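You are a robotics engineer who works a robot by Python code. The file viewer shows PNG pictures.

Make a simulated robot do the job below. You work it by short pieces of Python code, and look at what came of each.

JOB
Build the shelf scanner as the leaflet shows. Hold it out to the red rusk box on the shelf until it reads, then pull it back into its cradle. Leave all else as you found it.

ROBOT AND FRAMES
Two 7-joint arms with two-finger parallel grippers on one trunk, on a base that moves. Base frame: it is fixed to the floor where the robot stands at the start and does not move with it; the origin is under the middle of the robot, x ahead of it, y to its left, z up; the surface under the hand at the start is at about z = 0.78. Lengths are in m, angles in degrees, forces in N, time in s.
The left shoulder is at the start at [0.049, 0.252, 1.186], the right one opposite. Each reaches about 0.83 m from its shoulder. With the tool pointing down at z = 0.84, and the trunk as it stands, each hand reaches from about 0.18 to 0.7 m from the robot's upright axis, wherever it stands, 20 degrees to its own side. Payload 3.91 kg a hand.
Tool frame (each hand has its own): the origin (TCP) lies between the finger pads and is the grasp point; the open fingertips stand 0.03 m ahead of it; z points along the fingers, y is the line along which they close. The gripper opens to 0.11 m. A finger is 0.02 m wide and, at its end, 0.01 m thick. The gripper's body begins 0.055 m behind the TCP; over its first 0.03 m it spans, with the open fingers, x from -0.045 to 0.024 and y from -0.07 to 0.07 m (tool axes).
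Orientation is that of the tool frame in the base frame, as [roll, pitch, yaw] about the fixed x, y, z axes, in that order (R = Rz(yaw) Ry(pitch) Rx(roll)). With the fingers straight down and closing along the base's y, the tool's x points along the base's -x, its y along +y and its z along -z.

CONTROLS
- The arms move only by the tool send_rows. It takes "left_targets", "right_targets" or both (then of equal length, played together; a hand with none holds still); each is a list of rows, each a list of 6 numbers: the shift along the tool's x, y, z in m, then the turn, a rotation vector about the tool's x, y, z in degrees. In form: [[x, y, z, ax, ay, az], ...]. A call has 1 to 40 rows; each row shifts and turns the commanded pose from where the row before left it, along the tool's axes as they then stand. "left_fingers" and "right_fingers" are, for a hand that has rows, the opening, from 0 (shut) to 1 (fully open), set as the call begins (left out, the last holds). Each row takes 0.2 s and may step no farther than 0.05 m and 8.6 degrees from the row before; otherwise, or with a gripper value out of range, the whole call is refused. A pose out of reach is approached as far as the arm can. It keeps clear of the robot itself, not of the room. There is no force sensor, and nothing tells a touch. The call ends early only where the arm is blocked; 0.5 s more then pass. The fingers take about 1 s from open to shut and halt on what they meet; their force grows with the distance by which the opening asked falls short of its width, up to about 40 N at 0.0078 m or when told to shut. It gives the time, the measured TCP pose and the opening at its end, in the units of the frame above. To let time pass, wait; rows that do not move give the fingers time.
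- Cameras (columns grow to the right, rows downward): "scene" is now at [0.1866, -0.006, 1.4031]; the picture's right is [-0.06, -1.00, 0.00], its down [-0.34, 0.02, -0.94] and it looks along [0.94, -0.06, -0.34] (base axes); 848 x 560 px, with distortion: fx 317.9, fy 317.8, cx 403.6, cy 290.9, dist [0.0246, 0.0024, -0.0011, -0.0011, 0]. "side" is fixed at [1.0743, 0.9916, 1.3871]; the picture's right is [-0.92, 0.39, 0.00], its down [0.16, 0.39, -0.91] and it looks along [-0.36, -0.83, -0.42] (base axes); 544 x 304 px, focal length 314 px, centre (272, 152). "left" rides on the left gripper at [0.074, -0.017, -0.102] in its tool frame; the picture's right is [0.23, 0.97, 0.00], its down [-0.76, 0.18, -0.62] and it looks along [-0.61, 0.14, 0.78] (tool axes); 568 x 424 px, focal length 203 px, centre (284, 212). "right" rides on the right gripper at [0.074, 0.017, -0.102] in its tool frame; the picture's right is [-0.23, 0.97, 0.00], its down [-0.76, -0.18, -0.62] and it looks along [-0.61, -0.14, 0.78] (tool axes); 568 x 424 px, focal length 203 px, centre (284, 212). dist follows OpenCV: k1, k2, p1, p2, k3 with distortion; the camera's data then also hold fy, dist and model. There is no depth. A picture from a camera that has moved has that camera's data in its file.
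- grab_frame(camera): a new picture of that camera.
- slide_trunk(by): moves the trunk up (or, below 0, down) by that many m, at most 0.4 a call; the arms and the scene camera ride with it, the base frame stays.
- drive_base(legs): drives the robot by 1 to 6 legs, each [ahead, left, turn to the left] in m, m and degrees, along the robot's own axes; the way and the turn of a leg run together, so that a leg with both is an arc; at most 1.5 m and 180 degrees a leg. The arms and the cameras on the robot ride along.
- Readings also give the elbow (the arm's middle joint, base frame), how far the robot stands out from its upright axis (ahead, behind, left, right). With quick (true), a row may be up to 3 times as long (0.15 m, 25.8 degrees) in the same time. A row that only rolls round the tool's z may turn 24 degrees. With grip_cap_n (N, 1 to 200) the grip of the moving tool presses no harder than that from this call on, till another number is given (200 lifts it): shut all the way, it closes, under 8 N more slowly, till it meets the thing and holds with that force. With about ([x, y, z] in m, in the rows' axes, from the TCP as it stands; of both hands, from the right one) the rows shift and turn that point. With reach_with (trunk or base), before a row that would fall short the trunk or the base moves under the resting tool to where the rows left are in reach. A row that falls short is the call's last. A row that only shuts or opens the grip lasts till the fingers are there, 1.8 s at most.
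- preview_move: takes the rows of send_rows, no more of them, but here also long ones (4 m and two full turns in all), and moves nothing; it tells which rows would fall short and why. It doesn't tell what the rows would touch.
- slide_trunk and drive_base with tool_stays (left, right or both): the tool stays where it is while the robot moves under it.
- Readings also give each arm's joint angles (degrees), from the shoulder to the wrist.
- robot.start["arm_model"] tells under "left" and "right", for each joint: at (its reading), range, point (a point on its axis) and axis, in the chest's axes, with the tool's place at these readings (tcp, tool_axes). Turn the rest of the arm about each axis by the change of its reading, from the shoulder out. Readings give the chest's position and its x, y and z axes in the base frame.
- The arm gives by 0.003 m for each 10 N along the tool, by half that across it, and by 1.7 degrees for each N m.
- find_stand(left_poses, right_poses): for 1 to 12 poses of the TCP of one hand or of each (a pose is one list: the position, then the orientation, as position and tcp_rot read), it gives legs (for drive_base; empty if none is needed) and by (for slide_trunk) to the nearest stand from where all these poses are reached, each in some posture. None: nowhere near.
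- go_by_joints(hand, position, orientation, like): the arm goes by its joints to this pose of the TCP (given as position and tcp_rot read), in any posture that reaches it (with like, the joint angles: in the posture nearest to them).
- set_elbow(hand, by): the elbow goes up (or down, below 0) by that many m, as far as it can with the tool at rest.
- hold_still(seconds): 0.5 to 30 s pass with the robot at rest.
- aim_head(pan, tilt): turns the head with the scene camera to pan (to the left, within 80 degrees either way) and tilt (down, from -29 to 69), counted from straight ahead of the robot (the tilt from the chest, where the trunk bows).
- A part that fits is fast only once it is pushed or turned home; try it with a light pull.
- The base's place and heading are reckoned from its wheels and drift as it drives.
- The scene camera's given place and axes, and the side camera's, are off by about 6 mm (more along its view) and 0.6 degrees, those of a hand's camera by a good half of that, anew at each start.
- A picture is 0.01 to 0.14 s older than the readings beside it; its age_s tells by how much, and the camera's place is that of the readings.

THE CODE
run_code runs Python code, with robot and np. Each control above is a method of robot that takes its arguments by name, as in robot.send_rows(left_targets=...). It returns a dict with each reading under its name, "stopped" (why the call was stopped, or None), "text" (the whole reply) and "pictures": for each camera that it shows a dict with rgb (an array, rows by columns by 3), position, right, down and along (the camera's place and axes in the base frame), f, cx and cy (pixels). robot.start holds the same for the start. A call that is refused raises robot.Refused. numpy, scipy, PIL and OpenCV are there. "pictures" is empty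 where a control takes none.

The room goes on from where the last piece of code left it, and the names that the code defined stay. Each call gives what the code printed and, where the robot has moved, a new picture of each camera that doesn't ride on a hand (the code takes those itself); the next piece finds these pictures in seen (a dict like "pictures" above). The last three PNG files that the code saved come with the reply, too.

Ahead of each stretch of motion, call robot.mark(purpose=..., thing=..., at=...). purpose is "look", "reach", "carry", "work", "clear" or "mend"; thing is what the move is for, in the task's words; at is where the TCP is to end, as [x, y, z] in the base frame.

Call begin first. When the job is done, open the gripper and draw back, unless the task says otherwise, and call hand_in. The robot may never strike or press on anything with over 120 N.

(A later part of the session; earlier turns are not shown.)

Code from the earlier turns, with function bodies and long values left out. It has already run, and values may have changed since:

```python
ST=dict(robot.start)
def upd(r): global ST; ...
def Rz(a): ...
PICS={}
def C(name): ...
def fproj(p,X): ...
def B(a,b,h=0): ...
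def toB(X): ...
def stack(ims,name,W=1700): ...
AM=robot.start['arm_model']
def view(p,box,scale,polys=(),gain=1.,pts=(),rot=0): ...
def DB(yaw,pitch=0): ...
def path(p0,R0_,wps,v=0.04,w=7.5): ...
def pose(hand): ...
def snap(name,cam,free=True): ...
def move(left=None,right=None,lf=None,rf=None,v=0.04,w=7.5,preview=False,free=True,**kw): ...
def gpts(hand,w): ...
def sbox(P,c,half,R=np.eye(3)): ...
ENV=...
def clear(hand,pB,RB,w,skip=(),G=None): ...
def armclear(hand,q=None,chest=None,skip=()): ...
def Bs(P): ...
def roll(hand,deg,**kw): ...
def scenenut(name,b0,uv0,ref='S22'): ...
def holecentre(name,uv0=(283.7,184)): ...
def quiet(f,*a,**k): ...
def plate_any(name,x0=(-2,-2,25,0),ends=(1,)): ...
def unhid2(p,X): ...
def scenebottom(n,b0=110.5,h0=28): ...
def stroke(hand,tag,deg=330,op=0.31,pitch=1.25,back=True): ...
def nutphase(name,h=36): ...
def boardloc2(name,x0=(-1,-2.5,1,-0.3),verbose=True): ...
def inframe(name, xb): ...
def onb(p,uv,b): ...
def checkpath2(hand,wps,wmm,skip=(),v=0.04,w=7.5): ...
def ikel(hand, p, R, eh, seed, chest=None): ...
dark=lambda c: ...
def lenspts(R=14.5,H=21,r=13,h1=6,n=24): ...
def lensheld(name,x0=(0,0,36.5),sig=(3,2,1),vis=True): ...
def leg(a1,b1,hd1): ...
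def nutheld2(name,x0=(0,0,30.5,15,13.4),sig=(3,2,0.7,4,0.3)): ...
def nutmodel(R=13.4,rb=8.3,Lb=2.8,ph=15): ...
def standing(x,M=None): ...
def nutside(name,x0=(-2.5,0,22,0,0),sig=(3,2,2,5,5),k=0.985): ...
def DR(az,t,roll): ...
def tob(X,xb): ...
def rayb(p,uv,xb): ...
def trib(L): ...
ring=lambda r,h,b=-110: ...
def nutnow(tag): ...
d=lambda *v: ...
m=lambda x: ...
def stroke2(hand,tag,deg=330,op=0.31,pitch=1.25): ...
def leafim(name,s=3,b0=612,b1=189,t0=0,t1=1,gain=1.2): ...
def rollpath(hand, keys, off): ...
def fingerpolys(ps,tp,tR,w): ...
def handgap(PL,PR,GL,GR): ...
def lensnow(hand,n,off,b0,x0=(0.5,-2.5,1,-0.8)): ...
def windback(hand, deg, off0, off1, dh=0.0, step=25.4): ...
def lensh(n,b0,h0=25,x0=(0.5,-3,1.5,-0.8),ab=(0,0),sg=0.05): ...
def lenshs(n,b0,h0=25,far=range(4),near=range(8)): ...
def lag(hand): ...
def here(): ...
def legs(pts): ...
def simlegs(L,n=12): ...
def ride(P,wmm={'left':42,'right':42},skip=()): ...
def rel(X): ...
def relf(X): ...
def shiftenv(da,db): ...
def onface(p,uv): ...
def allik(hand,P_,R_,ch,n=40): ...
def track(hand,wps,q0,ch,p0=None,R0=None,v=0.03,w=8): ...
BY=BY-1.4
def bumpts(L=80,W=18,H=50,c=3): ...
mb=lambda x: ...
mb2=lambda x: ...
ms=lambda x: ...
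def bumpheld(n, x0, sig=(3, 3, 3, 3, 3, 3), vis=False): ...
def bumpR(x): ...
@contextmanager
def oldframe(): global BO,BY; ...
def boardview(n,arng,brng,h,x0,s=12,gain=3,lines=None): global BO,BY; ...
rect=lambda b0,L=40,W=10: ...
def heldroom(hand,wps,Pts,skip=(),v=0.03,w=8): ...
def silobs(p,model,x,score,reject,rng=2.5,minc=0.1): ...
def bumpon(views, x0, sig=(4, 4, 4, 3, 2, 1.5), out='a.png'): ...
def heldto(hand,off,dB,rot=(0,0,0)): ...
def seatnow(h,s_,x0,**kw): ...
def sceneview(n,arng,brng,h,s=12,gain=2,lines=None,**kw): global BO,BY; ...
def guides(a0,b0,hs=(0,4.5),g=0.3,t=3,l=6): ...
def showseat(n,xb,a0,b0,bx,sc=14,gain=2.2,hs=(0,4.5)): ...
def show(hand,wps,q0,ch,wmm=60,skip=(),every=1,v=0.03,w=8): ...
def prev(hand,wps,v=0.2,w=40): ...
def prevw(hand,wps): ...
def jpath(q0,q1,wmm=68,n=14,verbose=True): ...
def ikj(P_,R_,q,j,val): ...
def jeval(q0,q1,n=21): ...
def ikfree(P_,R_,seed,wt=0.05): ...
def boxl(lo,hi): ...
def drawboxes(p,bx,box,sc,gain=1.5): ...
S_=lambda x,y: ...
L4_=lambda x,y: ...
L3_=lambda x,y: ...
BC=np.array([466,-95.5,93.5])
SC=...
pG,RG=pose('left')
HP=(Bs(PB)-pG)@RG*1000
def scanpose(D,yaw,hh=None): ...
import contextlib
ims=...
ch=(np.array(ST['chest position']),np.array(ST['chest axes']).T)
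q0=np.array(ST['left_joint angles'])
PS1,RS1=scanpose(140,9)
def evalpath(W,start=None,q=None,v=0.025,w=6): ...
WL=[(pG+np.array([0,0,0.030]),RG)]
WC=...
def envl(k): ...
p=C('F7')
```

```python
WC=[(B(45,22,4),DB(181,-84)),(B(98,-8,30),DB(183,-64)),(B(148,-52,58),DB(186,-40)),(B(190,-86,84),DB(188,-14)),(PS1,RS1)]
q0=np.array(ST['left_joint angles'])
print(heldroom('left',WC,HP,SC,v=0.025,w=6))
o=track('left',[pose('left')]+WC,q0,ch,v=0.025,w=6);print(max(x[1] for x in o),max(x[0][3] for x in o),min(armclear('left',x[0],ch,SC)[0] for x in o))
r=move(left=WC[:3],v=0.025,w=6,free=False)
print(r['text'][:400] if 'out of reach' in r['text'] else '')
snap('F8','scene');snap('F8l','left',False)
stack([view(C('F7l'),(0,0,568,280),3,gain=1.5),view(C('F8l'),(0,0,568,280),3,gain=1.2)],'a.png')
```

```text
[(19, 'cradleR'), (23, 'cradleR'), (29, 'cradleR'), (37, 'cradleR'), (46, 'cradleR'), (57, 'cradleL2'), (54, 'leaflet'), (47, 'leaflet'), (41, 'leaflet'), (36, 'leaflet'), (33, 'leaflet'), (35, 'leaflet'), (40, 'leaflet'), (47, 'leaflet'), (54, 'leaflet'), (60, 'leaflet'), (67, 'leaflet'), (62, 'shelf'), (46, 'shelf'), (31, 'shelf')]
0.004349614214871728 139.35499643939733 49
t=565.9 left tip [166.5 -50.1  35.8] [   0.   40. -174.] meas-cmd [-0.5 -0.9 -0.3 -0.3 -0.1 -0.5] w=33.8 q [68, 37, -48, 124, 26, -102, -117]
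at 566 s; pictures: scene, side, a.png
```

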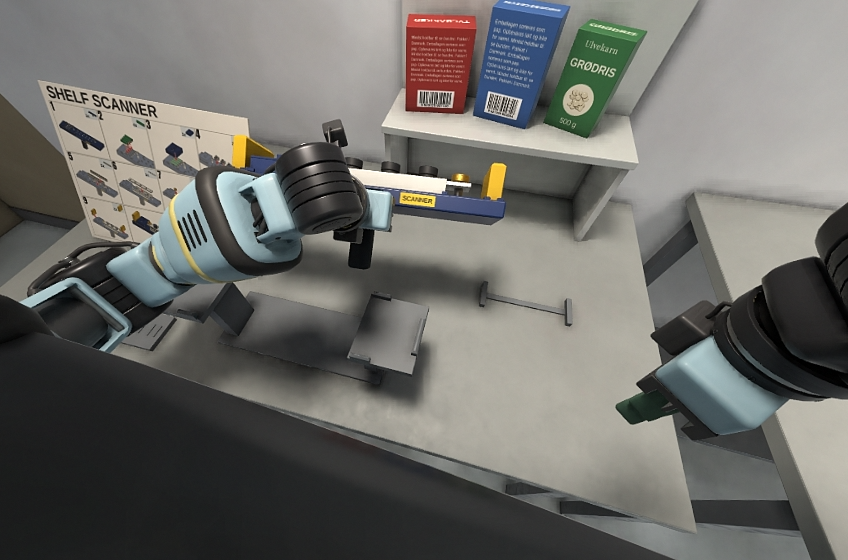

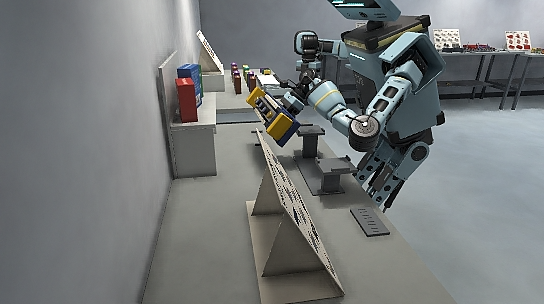

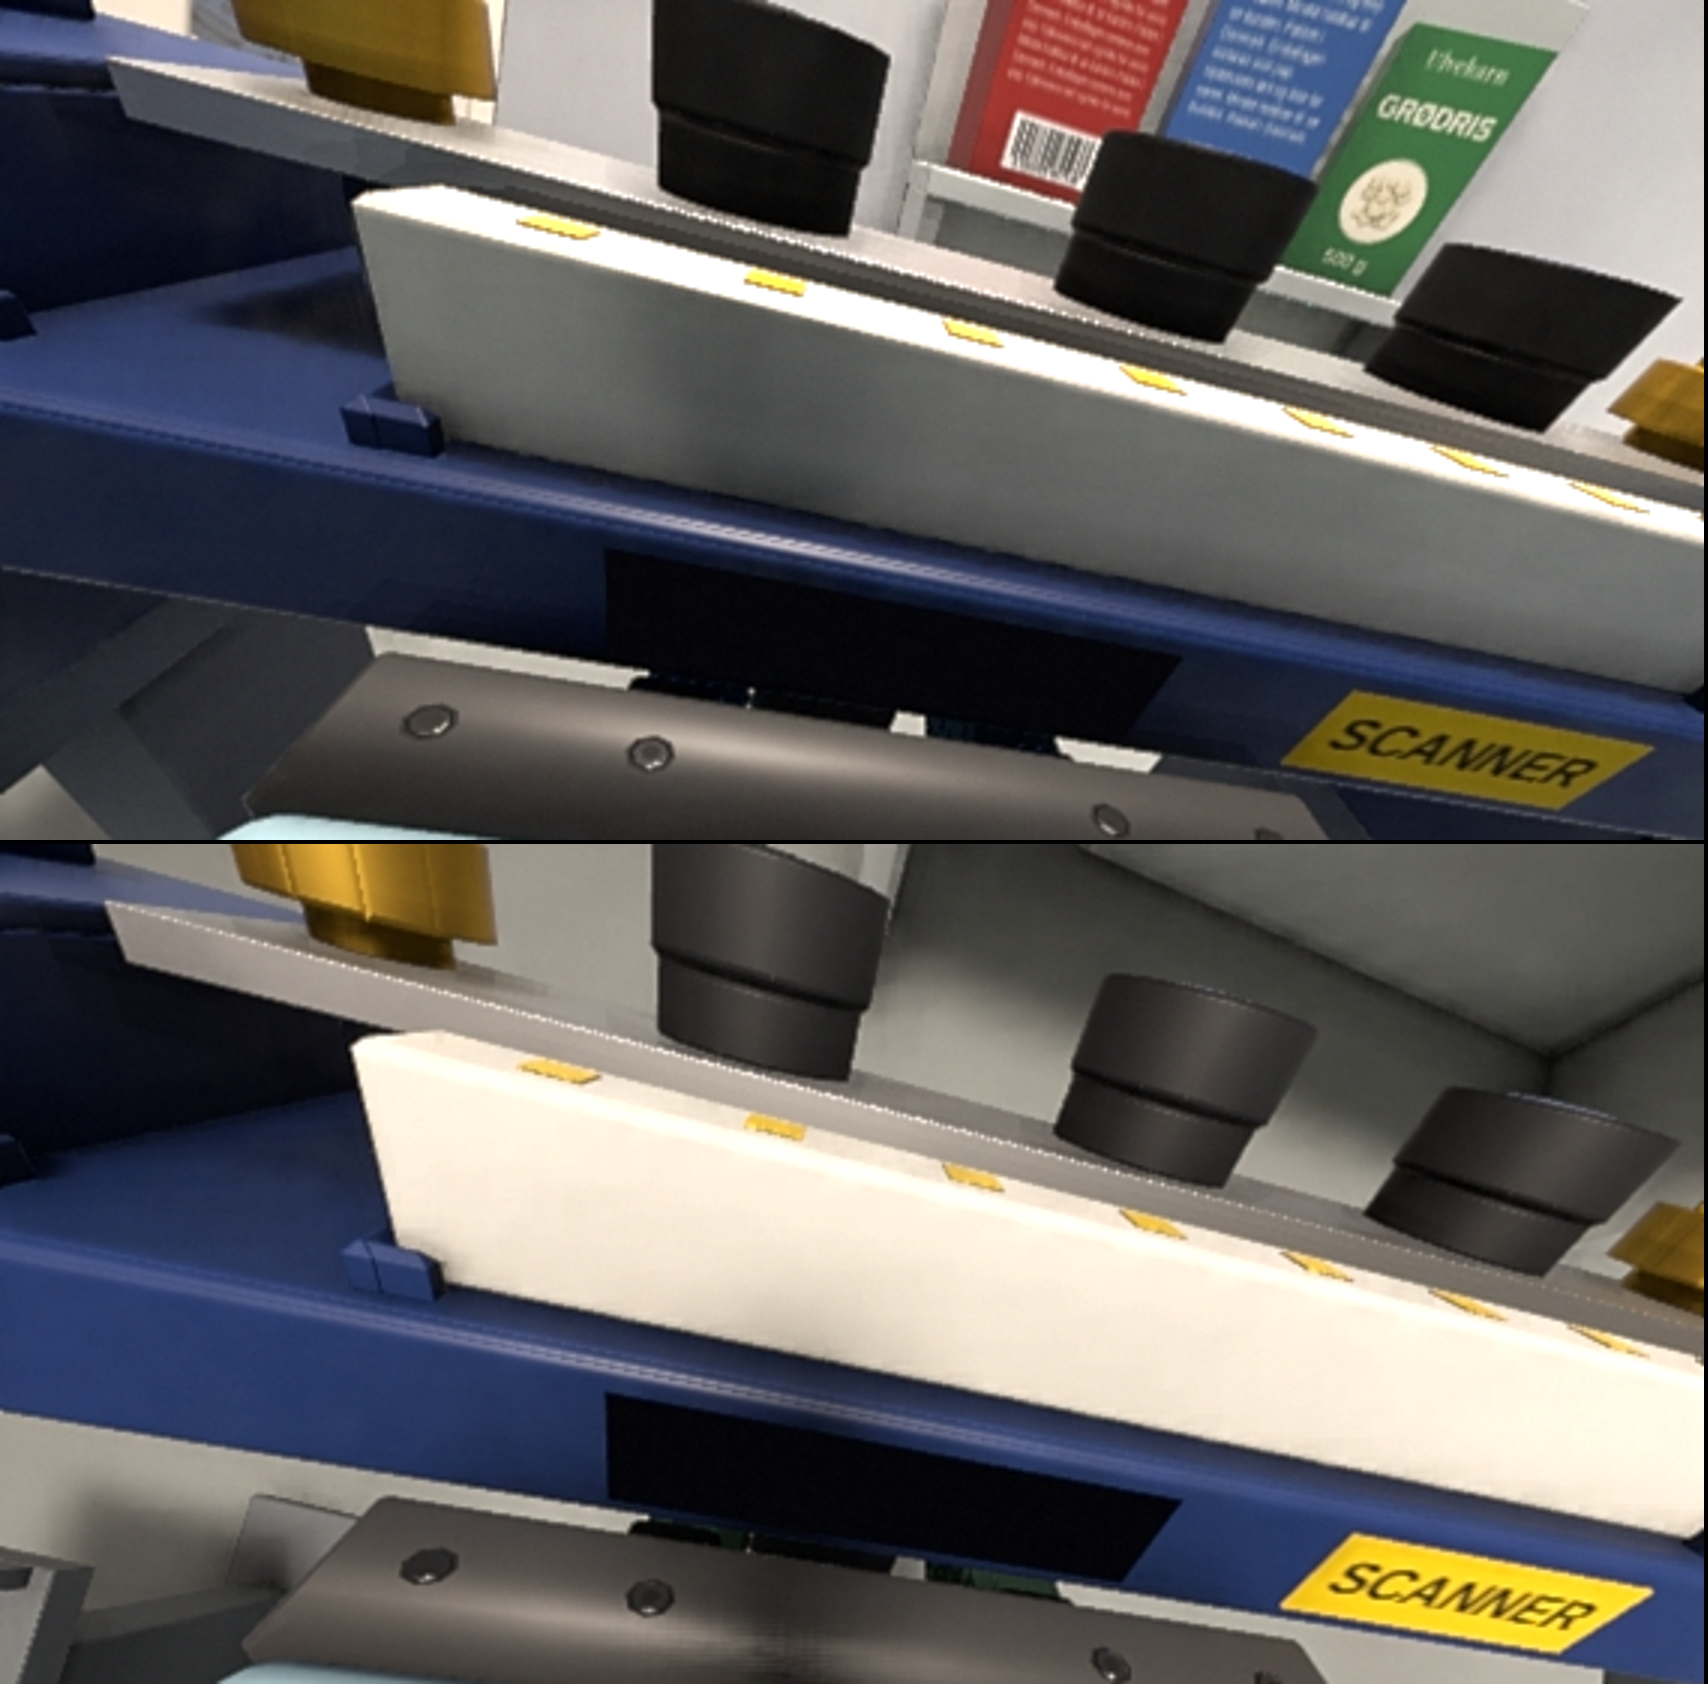

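```python
robot.mark(purpose='work',thing='shelf scanner, held out to the red rusk box',at=PS1.tolist())
r=move(left=WC[3:],v=0.025,w=6,free=False)
print(r['text'][:400] if 'out of reach' in r['text'] else '')
snap('F9','scene');snap('F9l','left',False)
stack([view(C('F9l'),(0,0,568,280),3,gain=1.2),view(C('F9'),(230,0,630,200),4)],'a.png')
```

```text
t=568.0 left tip [ 241.8 -100.    67.7] [   0.    0. -171.] meas-cmd [-1.1  0.9  0.9  0.  -0.2 -0. ] w=33.8 q [100, 19, -63, 66, 70, -107, -127]
at 568 s; pictures: scene, side, a.png
```

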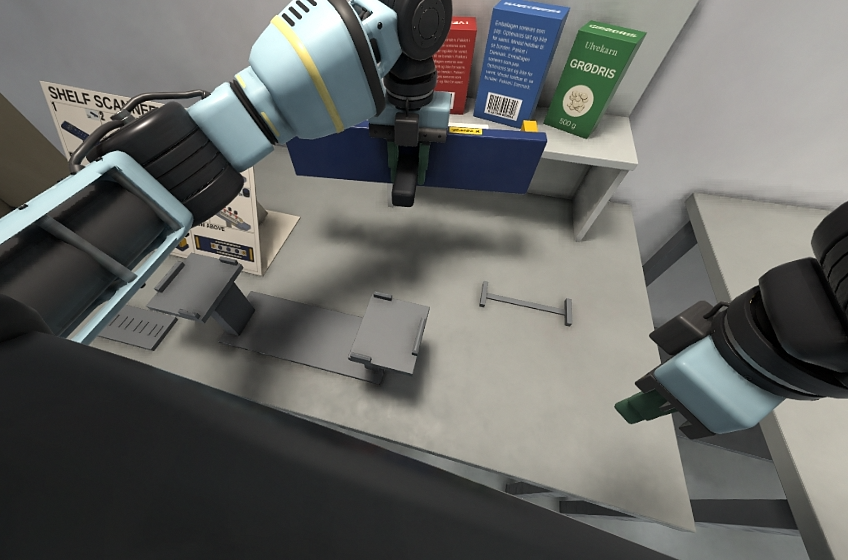

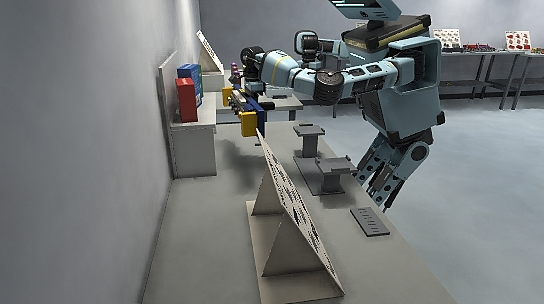

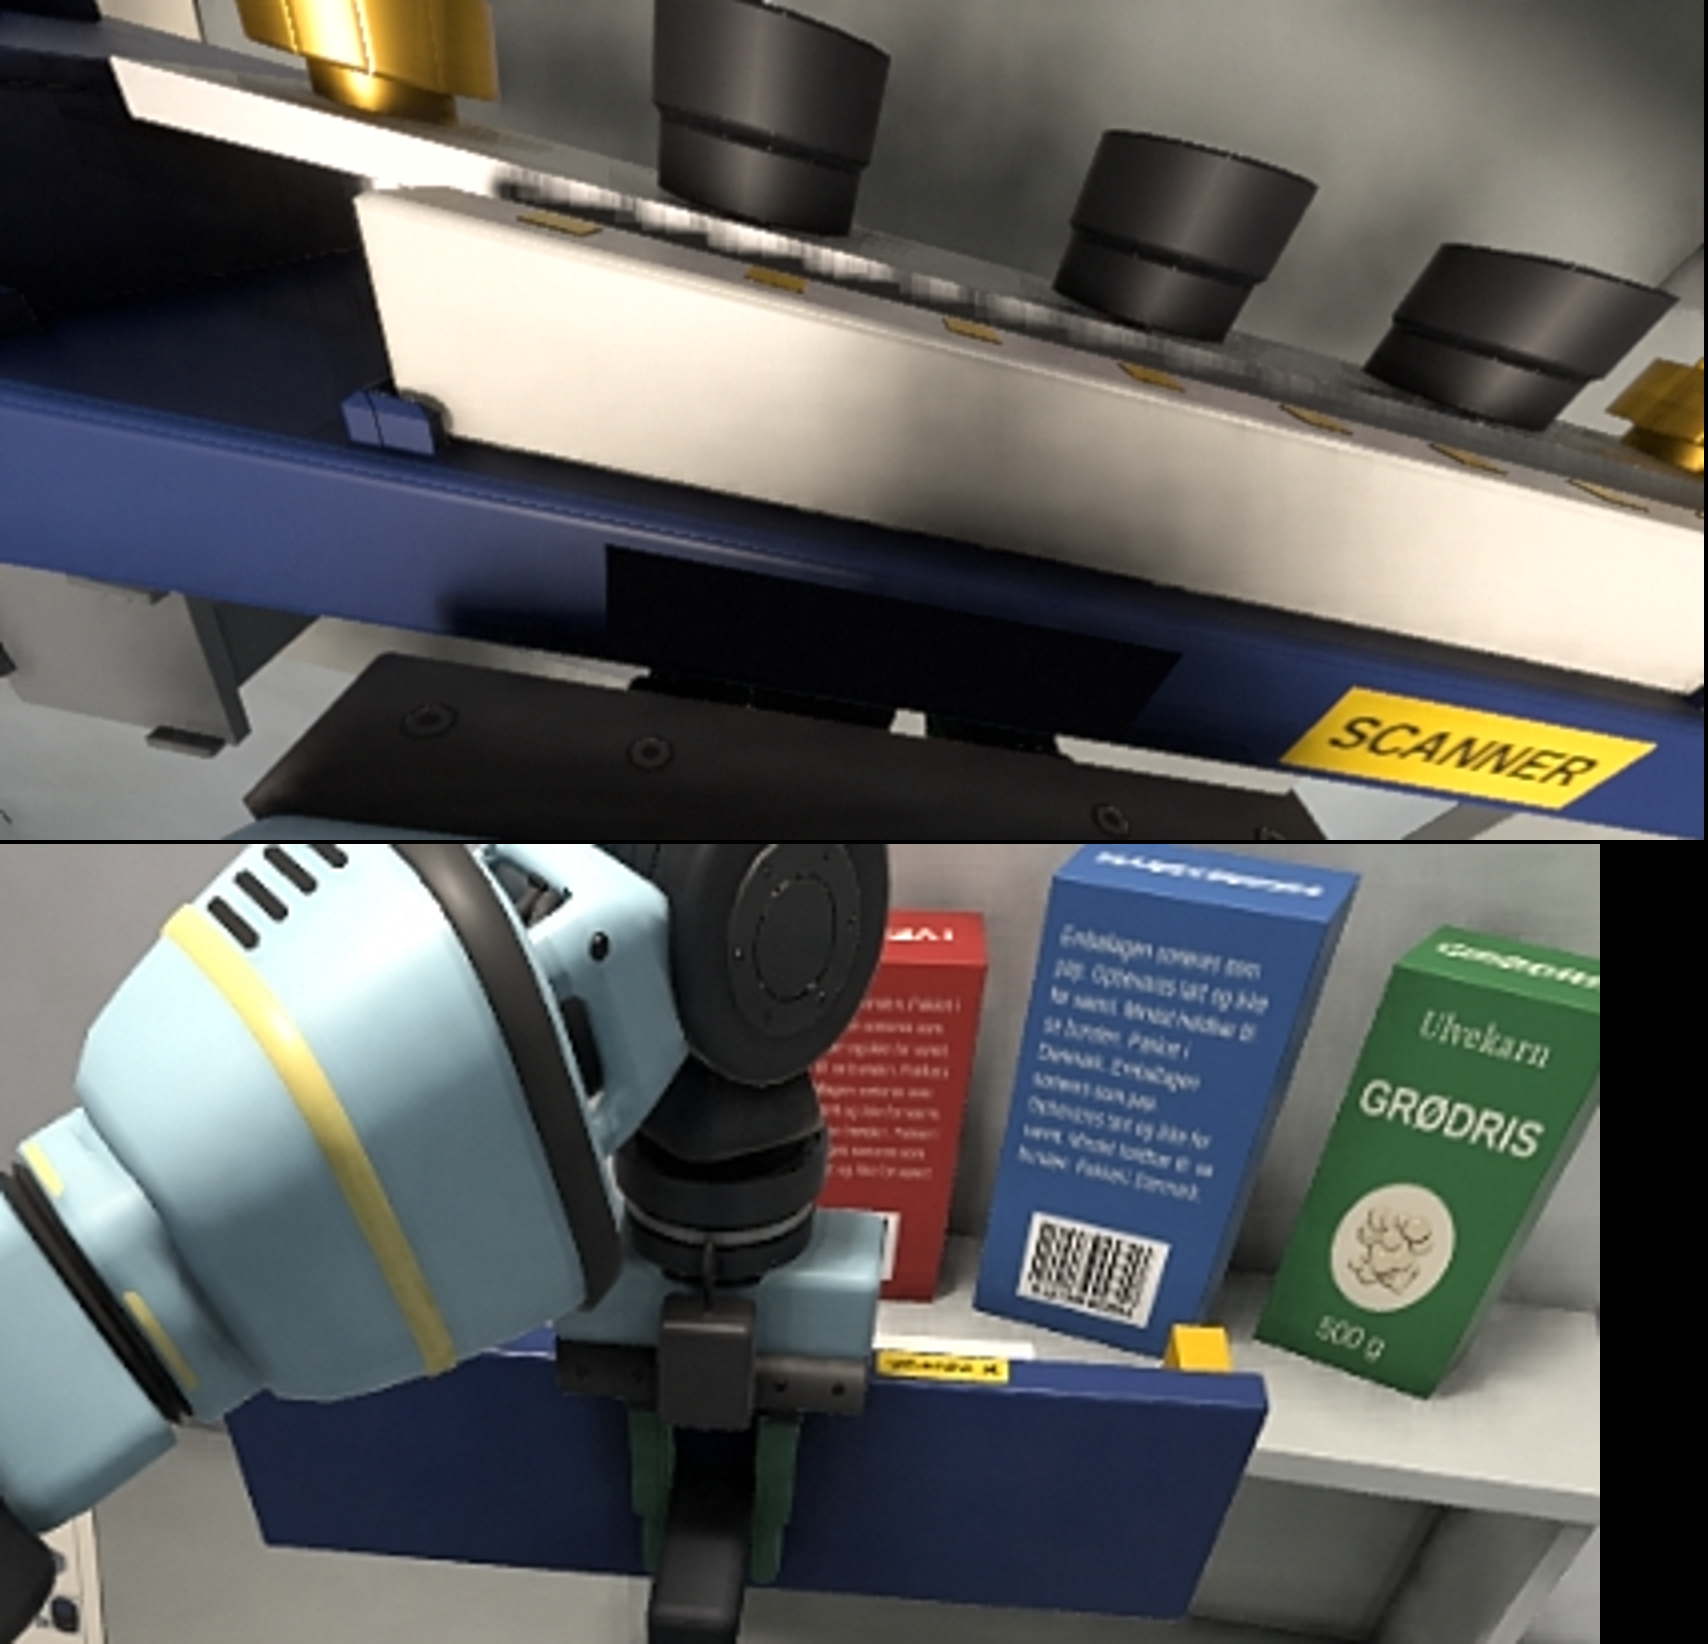

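```python
r=upd(robot.hold_still(seconds=1.5))
snap('F10','scene');snap('F10l','left',False)
view(C('F10l'),(0,0,568,280),3,gain=1.2).save('a.png')
```

```text
at 570 s; pictures: scene, side, a.png
```

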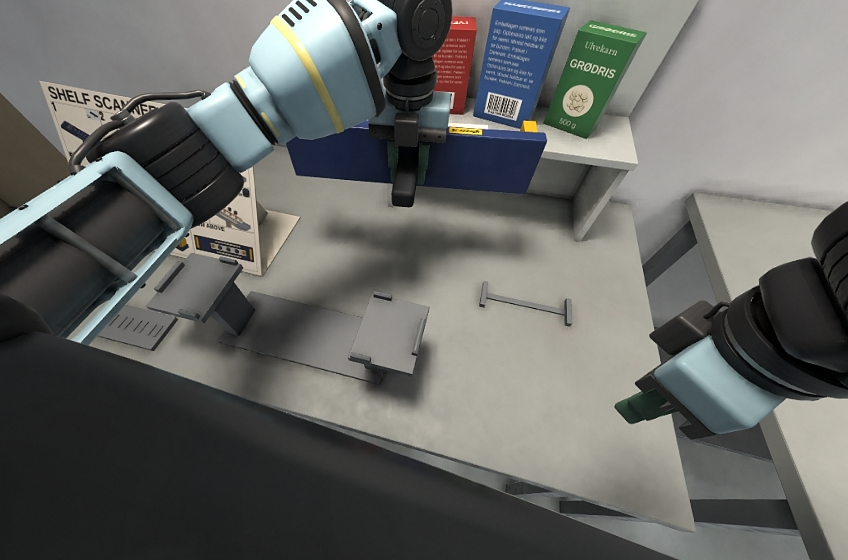

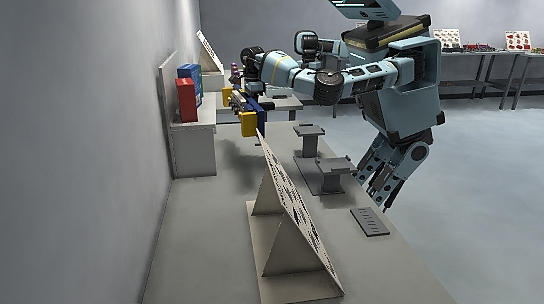

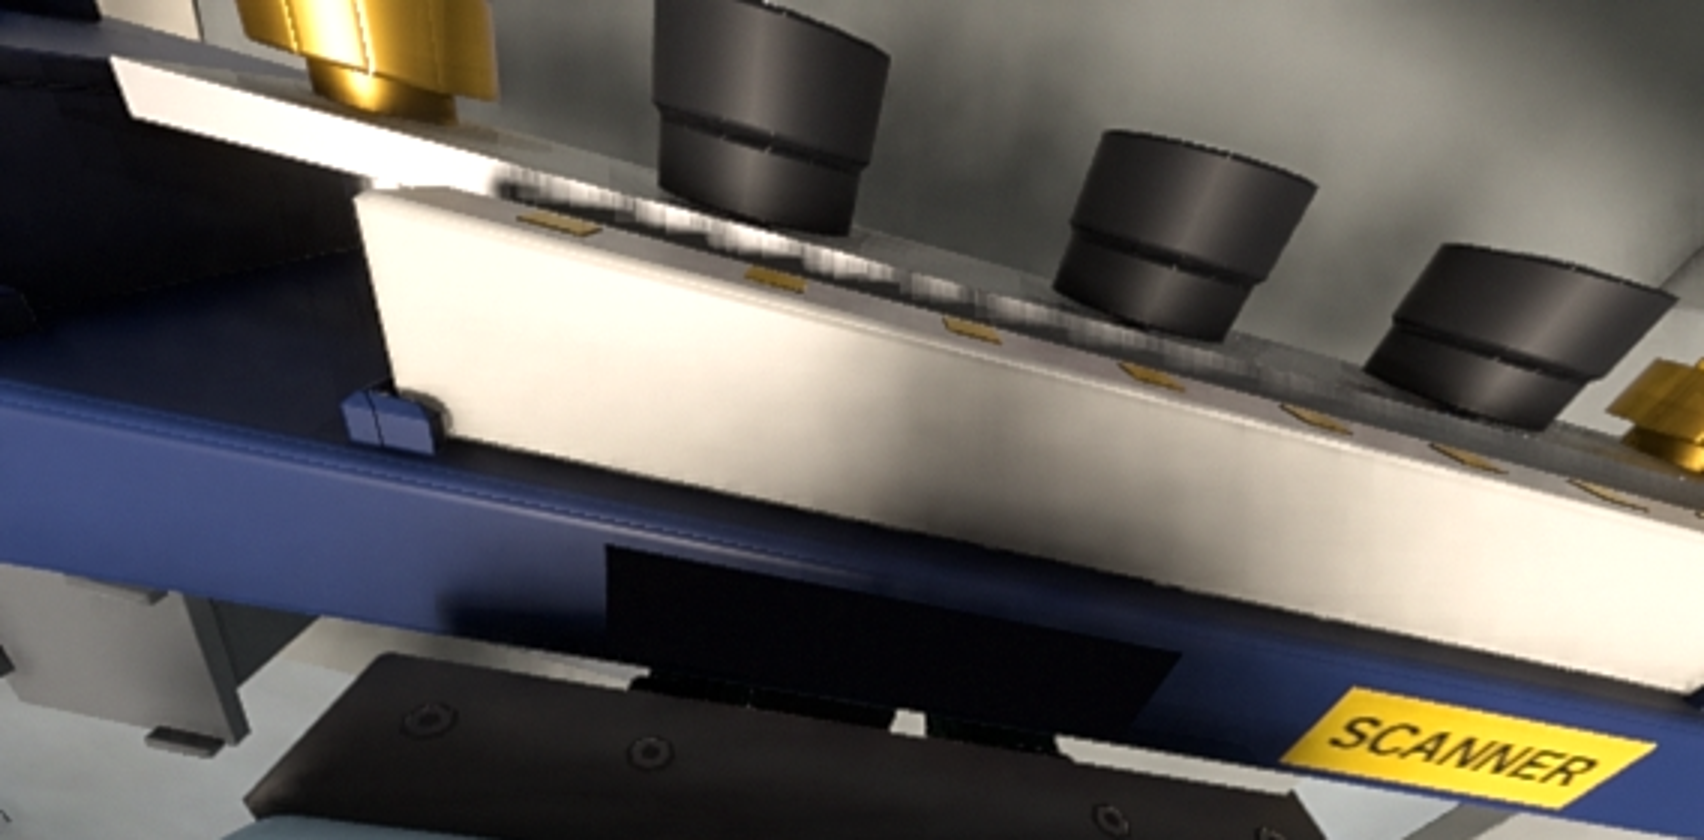

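```python
ch=(np.array(ST['chest position']),np.array(ST['chest axes']).T)
q0=np.array(ST['left_joint angles'])
print('shoulder',toB(ch[0]+ch[1]@np.array(AM['left']['point'][1])))
def scanpose2(D,yaw,hh,tilt,side=0):
    R=DB(180+yaw,tilt);n=np.array([np.cos(np.radians(yaw)),np.sin(np.radians(yaw)),0])
    lens=BC-n*D+np.array([0,side,0]);lens[2]=hh
    off=RG.T@(B(0,0,42)-pG)
    return B(*lens)-R@off,R
def evalpose(P_,R_):
    X=toB(P_+HP@R_.T/1000);ds={k:sbox(X,*e_).min() for k,e_ in ENV.items() if k not in SC};ks=sorted(ds,key=ds.get)[:2]
    o=track('left',[pose('left'),(P_,R_)],q0,ch);c=clear('left',toB(P_),Rz(-BY)@R_,34,SC)
    print(np.round(toB(P_)),[(k,int(ds[k])) for k in ks],np.round(o[-1][0]).astype(int).tolist(),'e%.1f'%o[-1][1],int(c[0]),c[1],c[2])
for a in [(105,3,95,0),(95,2,98,0),(85,-2,98,0),(75,-5,98,0),(90,8,118,0),(80,6,118,0),(70,6,118,0),(70,6,118,5),(60,4,120,0),(50,2,122,0)]:
    print(a,end=' ');evalpose(*scanpose2(*a))
```

```text
shoulder [-314.4594   19.7476  258.0245]
(105, 3, 95, 0) [277. -75.  98.] [('shelf', 14), ('shelfL', 51)] [107, 18, -73, 53, 77, -100, -141] e0.0 77 red cam
(95, 2, 98, 0) [288. -71. 101.] [('shelf', 7), ('shelfL', 45)] [108, 16, -73, 47, 76, -100, -145] e0.0 67 red cam
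(85, -2, 98, 0) [300. -59. 101.] [('shelf', 8), ('shelfL', 35)] [109, 14, -75, 41, 78, -98, -154] e0.0 53 red cam
(75, -5, 98, 0) [312. -51. 101.] [('shelf', 6), ('shelfL', 21)] [110, 11, -75, 32, 77, -97, -162] e0.0 41 red cam
(90, 8, 118, 0) [291. -89. 121.] [('shelf', 11), ('blue', 42)] [110, 12, -73, 43, 76, -101, -140] e0.0 71 red cam
(80, 6, 118, 0) [302. -82. 121.] [('shelf', 11), ('blue', 39)] [112, 10, -75, 37, 78, -99, -146] e0.0 61 red cam
(70, 6, 118, 0) [311. -81. 121.] [('shelf', 9), ('blue', 30)] [113, 6, -75, 27, 77, -98, -151] e0.0 52 red cam
(70, 6, 118, 5) [312. -81. 128.] [('shelf', 10), ('blue', 27)] [115, -1, -74, 11, 77, -101, -160] e8.9 42 red cam
(60, 4, 120, 0) [322. -75. 123.] [('shelf', 9), ('blue', 26)] [115, -1, -74, 11, 75, -96, -162] e2.6 44 red cam
(50, 2, 122, 0) [333. -69. 125.] [('shelf', 11), ('blue', 23)] [115, 0, -76, 11, 77, -95, -165] e11.1 36 red cam
at 570 s; pictures: none, as the robot has not moved
```

```python
PS2,RS2=scanpose2(88,-2,100,0)
print(heldroom('left',[(PS2,RS2)],HP,SC,v=0.01,w=2))
robot.mark(purpose='work',thing='shelf scanner, held out to the red rusk box',at=PS2.tolist())
r=move(left=[(PS2,RS2)],v=0.01,w=2,free=False)
snap('F11l','left',False)
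r=upd(robot.hold_still(seconds=1.2))
snap('F12','scene');snap('F12l','left',False)
stack([view(C('F11l'),(0,100,568,280),3,gain=1.2),view(C('F12l'),(0,0,568,280),3,gain=1.2)],'a.png')
```

```text
[(28, 'shelf'), (25, 'shelf'), (23, 'shelf'), (20, 'shelf'), (17, 'shelf'), (15, 'shelf'), (12, 'shelf')]
t=572.1 left tip [297.  -58.9  74.2] [  0.   0. 178.] meas-cmd [-1.9 -0.4  0.6  0.2  0.   0.2] w=33.8 q [106, 14, -64, 43, 68, -102, -153]
at 573 s; pictures: scene, side, a.png
```

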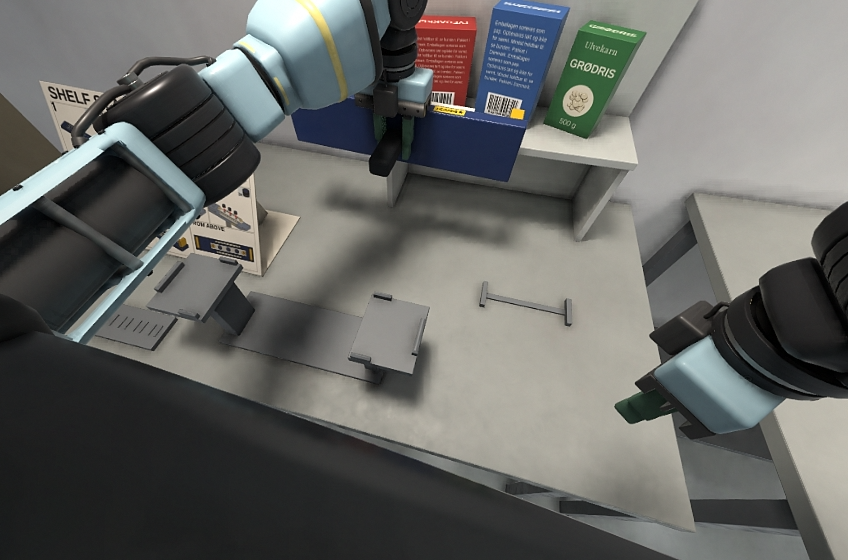

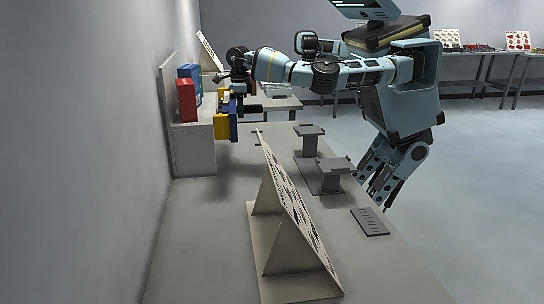

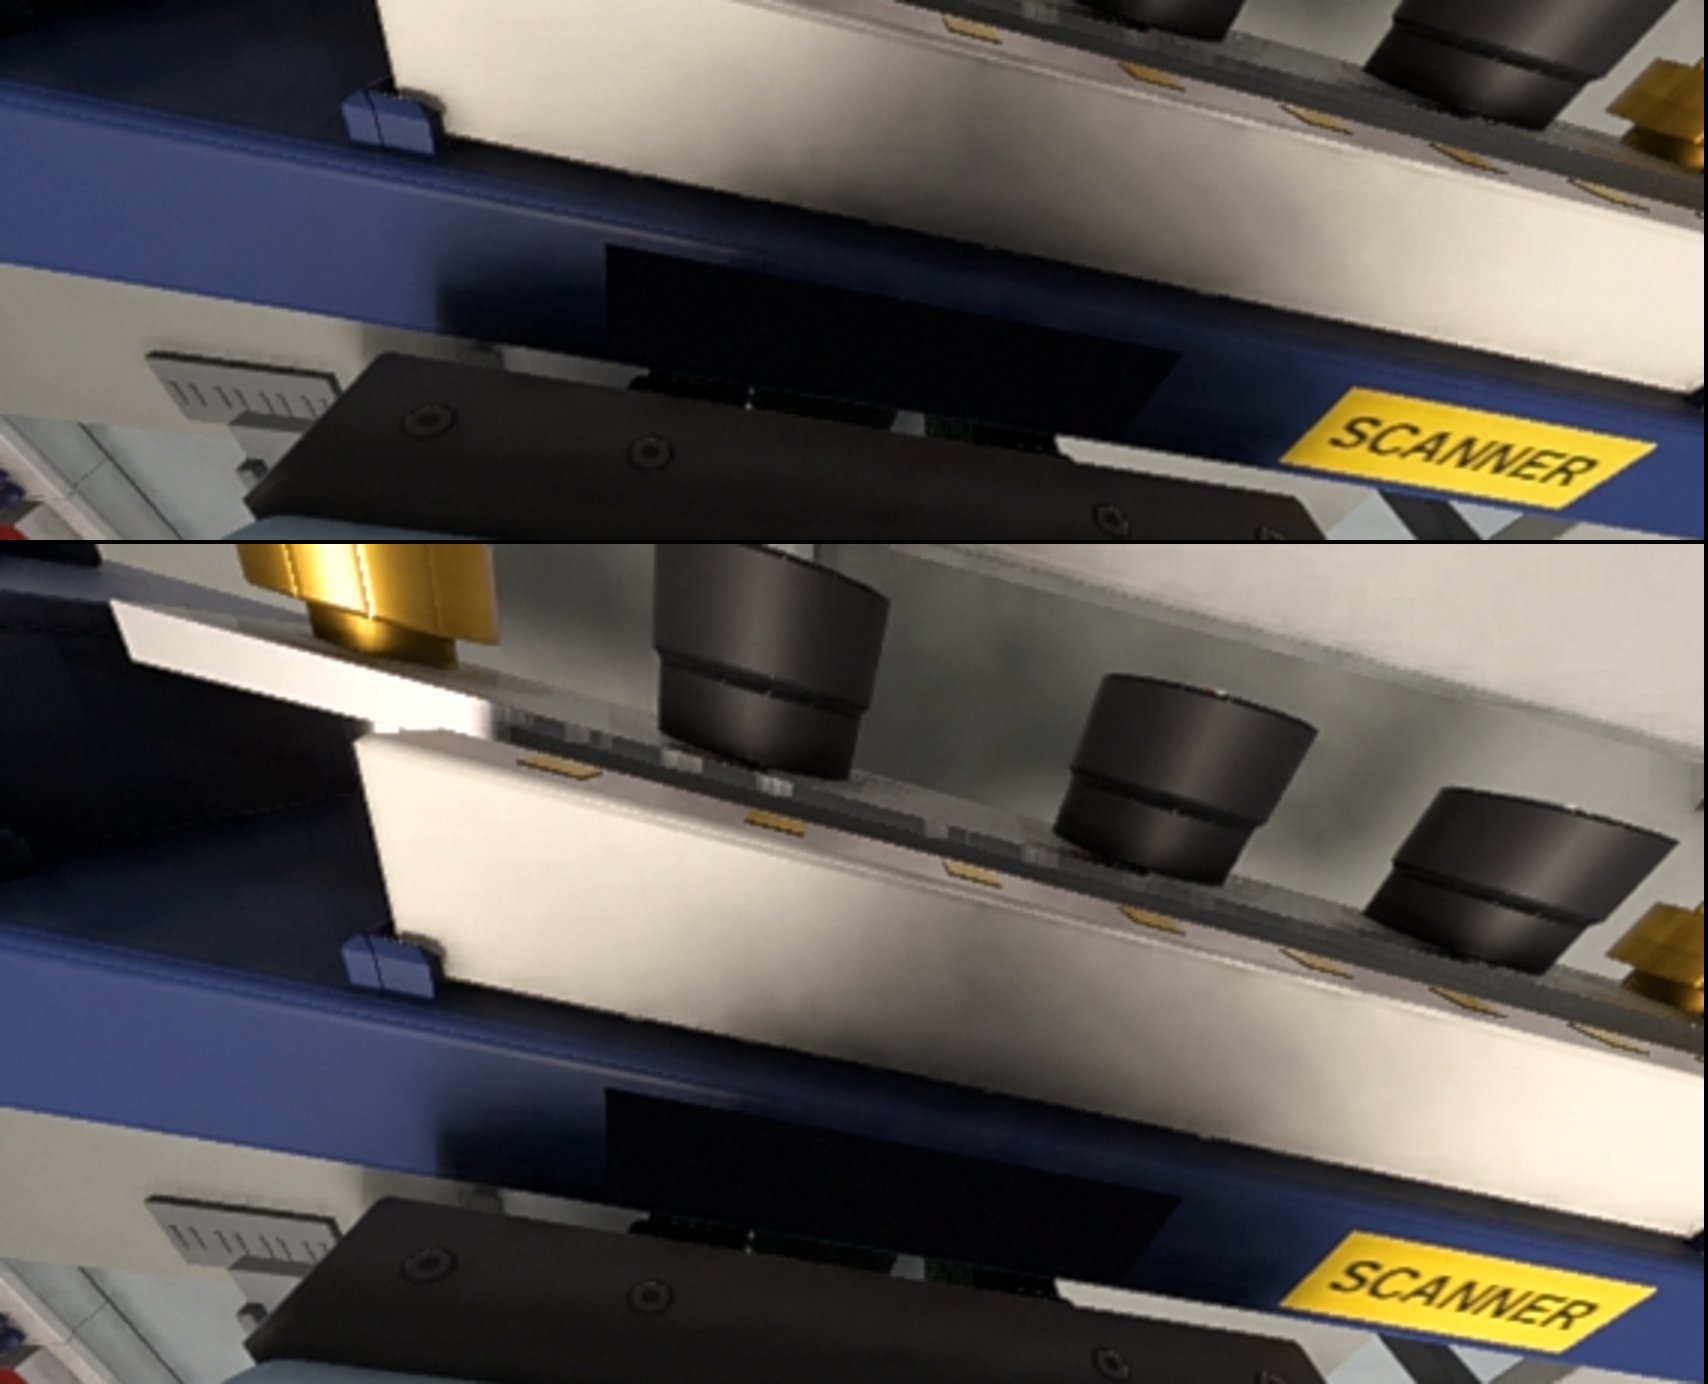

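```python
keys=list(PICS.keys());i0=keys.index('Sh0')
out=[]
for i,k in enumerate(keys):
    if PICS[k]['cam']=='side': continue
    with (oldframe() if i<i0 else contextlib.nullcontext()):
        try:
            p=C(k);c=toB(np.array(p['position']));X=B(205,450,20)
            uv=np.array(fproj(p,X)).ravel();z=(X-np.array(p['position']))@np.array(p['along'])
            H,W_=p['rgb'].shape[:2]
            if z>0 and 0<uv[0]<W_ and 0<uv[1]<H*(0.65 if p['cam']!='scene' else 1): out.append((round(p['f']/np.linalg.norm(X-np.array(p['position']))),k,np.round(uv).tolist()))
        except Exception as e: pass
out.sort(reverse=True);print(out[:25])
print(keys)
```

```text
[(542, 'Lg8', [549.0, 122.0]), (530, 'Sg3', [455.0, 288.0]), (520, 'L2', [377.0, 246.0]), (455, 'Lf0x', [98.0, 247.0]), (407, 'S29', [159.0, 164.0]), (407, 'S26', [160.0, 164.0]), (407, 'S21', [159.0, 164.0]), (406, 'S6', [161.0, 165.0]), (406, 'S5', [161.0, 165.0]), (406, 'S4', [161.0, 165.0]), (406, 'S32', [161.0, 165.0]), (406, 'S31', [161.0, 165.0]), (406, 'S30', [161.0, 165.0]), (406, 'S28', [160.0, 165.0]), (406, 'S27', [160.0, 165.0]), (406, 'S24', [160.0, 165.0]), (406, 'S22', [161.0, 165.0]), (406, 'S20', [161.0, 165.0]), (406, 'Lv2s', [160.0, 165.0]), (406, 'Lv1s', [160.0, 165.0]), (405, 'S33', [161.0, 165.0]), (405, 'S25', [161.0, 165.0]), (405, 'S23', [161.0, 165.0]), (404, 'S2', [163.0, 166.0]), (403, 'S3', [164.0, 167.0])]
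['S0', 'S1', 'SD', 'L0', 'R0', 'L1', 'R1', 'SD1', 'S2', 'L2', 'R2', 'L3', 'L4', 'L5', 'L6', 'L7', 'L8', 'L9', 'L10', 'L11', 'S3', 'SD2', 'L12', 'Lc1', 'Lh1', 'Lp1', 'Lq1', 'L13', 'Lc2', 'Lh2', 'Lp2', 'Lq2', 'L14', 'Lc3', 'Lh3', 'SD3', 'S4', 'Lf1', 'SD4', 'Lf2', 'SD5', 'Lf3', 'Lf4', 'Lh3b', 'Lh3old', 'Lp3', 'Lq3', 'Lr3', 'Lp3b', 'Lq3b', 'Ls0', 'Ls1', 'Ls2', 'Ls3', 'Ls4', 'Ls5', 'Ls6', 'Ls7', 'Ls8', 'Lt0', 'Lt1', 'Lt2', 'Lt3', 'Lt4', 'Lt5', 'Lt6', 'Lt7', 'Lup', 'Luq', 'Lv0', 'Lv1', 'Lw0', 'Lw1', 'Lw2', 'Ld0', 'Ld1', 'Ld2', 'S5', 'SD6', 'Ld3', 'Ld4', 'Ld5', 'Ld6', 'Lm0', 'SD7', 'Lm1', 'Lm2', 'Lm3', 'S6', 'Lm4', 'Lm5p', 'Lm5q', 'Lm6', 'Lm7', 'Ln0', 'Ln1', 'Ln2', 'Ln3p', 'Lb0', 'Rm0', 'Rm1', 'Rm2', 'Rm3', 'Rm4', 'Rm5p', 'Rp0', 'S20', 'Lb1', 'Lb2', 'Lb3', 'Lb4', 'Lb5', 'Lc0', 'Lc4', 'Lu0', 'Lu1', 'Lu2', 'Lu3', 'S21', 'Rp1', 'Rp2', 'Rp3', 'Rp4', 'Rp5', 'Rp6', 'Rp7', 'Rp8', 'Rp9', 'Rn0', 'S22', 'Lu4', 'Lu5', 'Lu6', 'S23', 'Lu7', 'S24', 'Lu8', 'S25', 'Lu9', 'Lu10', 'S26', 'Lu11', 'Lu12', 'S27', 'Lu13', 'Lu14', 'S28', 'Lv1a', 'Lv1b', 'Lv1s', 'Lv2a', 'Lv2b', 'Lv2s', 'Lv3m', 'Lv3a', 'S29', 'Lv4b', 'S30', 'Lv4c', 'Lv4d', 'S31', 'Lv4e', 'S32', 'Lv4f', 'Lv5a', 'Lv5b', 'S33', 'D20', 'Le0', 'Le1', 'Le2', 'S40', 'Rn1', 'Le3', 'Rn2', 'Rn3', 'Rn4', 'Rn5', 'S41', 'D21', 'Rn6', 'Rn7', 'Sn7', 'Rn8', 'Rn9', 'Rn10', 'Sn10', 'Rn11', 'Sn11', 'Rn12', 'Sn12', 'Rn13', 'Rn14', 'Sn14', 'Rn15', 'Rn16', 'Rn17', 'Rn18', 'Sn18', 'Rk2a', 'Rk2b', 'Rk3a', 'Rk3b', 'Rk4a', 'Rk4b', 'Rk5a', 'Rk5b', 'Rk5c', 'Rk5d', 'Rk5e', 'Rk5f', 'Sk5', 'Le4', 'Le5', 'Re5', 'Se5', 'Le6', 'Re6', 'Se6', 'Le7', 'Re7', 'Se7', 'Le8', 'Se8', 'Le9', 'Le10', 'Se10', 'Le11', 'Le12', 'Se12', 'Le13', 'Le14', 'Se14', 'Le15_0', 'Le15_1', 'Le15_2', 'Le16', 'Se16', 'Le17_0', 'Le17_1', 'Le18', 'Le19', 'Le20', 'Rf0', 'Sf0', 'Lf0x', 'Rf1', 'Rf2',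 'Rf3', 'Sf3', 'Rf4', 'Rf5', 'Rf6a', 'Rf6b', 'Rf7a', 'Rf7b', 'Rf8', 'Rf9', 'Sg0', 'Sg1', 'Dg1', 'Sg2', 'Lg2', 'Rg2', 'Sg3', 'Lg3', 'Dg3', 'Lg4', 'Lg5', 'Lg6', 'Lg7', 'Lg8', 'Sh0', 'Lh0', 'Rh0', 'Lh1x', 'Rh1', 'Sh1', 'Lh2x', 'Rh2', 'Lh3x', 'Rh3', 'Lh4x', 'Lh5x', 'Lh6', 'Lh7a', 'Lh7b', 'Lh8a', 'Lh8b', 'Lh9', 'Lh10', 'Lh11', 'Li0', 'Ri0', 'Si0', 'Li1', 'Ri1', 'Si1', 'Li2', 'Ri2', 'Si2', 'Ri3', 'Si3', 'Ri4', 'Si4', 'Lj0', 'Rj0', 'Sj0', 'Lj1', 'Lj2', 'Lj3', 'Sj3', 'Lj4', 'Lj5', 'Sj5', 'Lj6', 'Sj6', 'F0', 'F0s', 'F0l', 'F1', 'F1l', 'F2', 'F2l', 'F3', 'F3l', 'F4', 'F4l', 'F5', 'F5l', 'F6', 'F6l', 'F6b', 'F7', 'F7l', 'F8', 'F8l', 'F9', 'F9l', 'F10', 'F10l', 'F11l', 'F12', 'F12l']
at 573 s; pictures: none, as the robot has not moved
```

```python
view(PICS['Sg3'],(330,190,590,400),6.5).save('a.png')
view(PICS['L2'],(250,130,510,340),6.5).save('b.png')
stack([view(PICS['Lw2'],(100,30,480,280),3,gain=1.3),view(PICS['S5'],(230,260,380,350),6,gain=1.3)],'c.png')
```

```text
at 573 s; pictures: a.png, b.png, c.png
```

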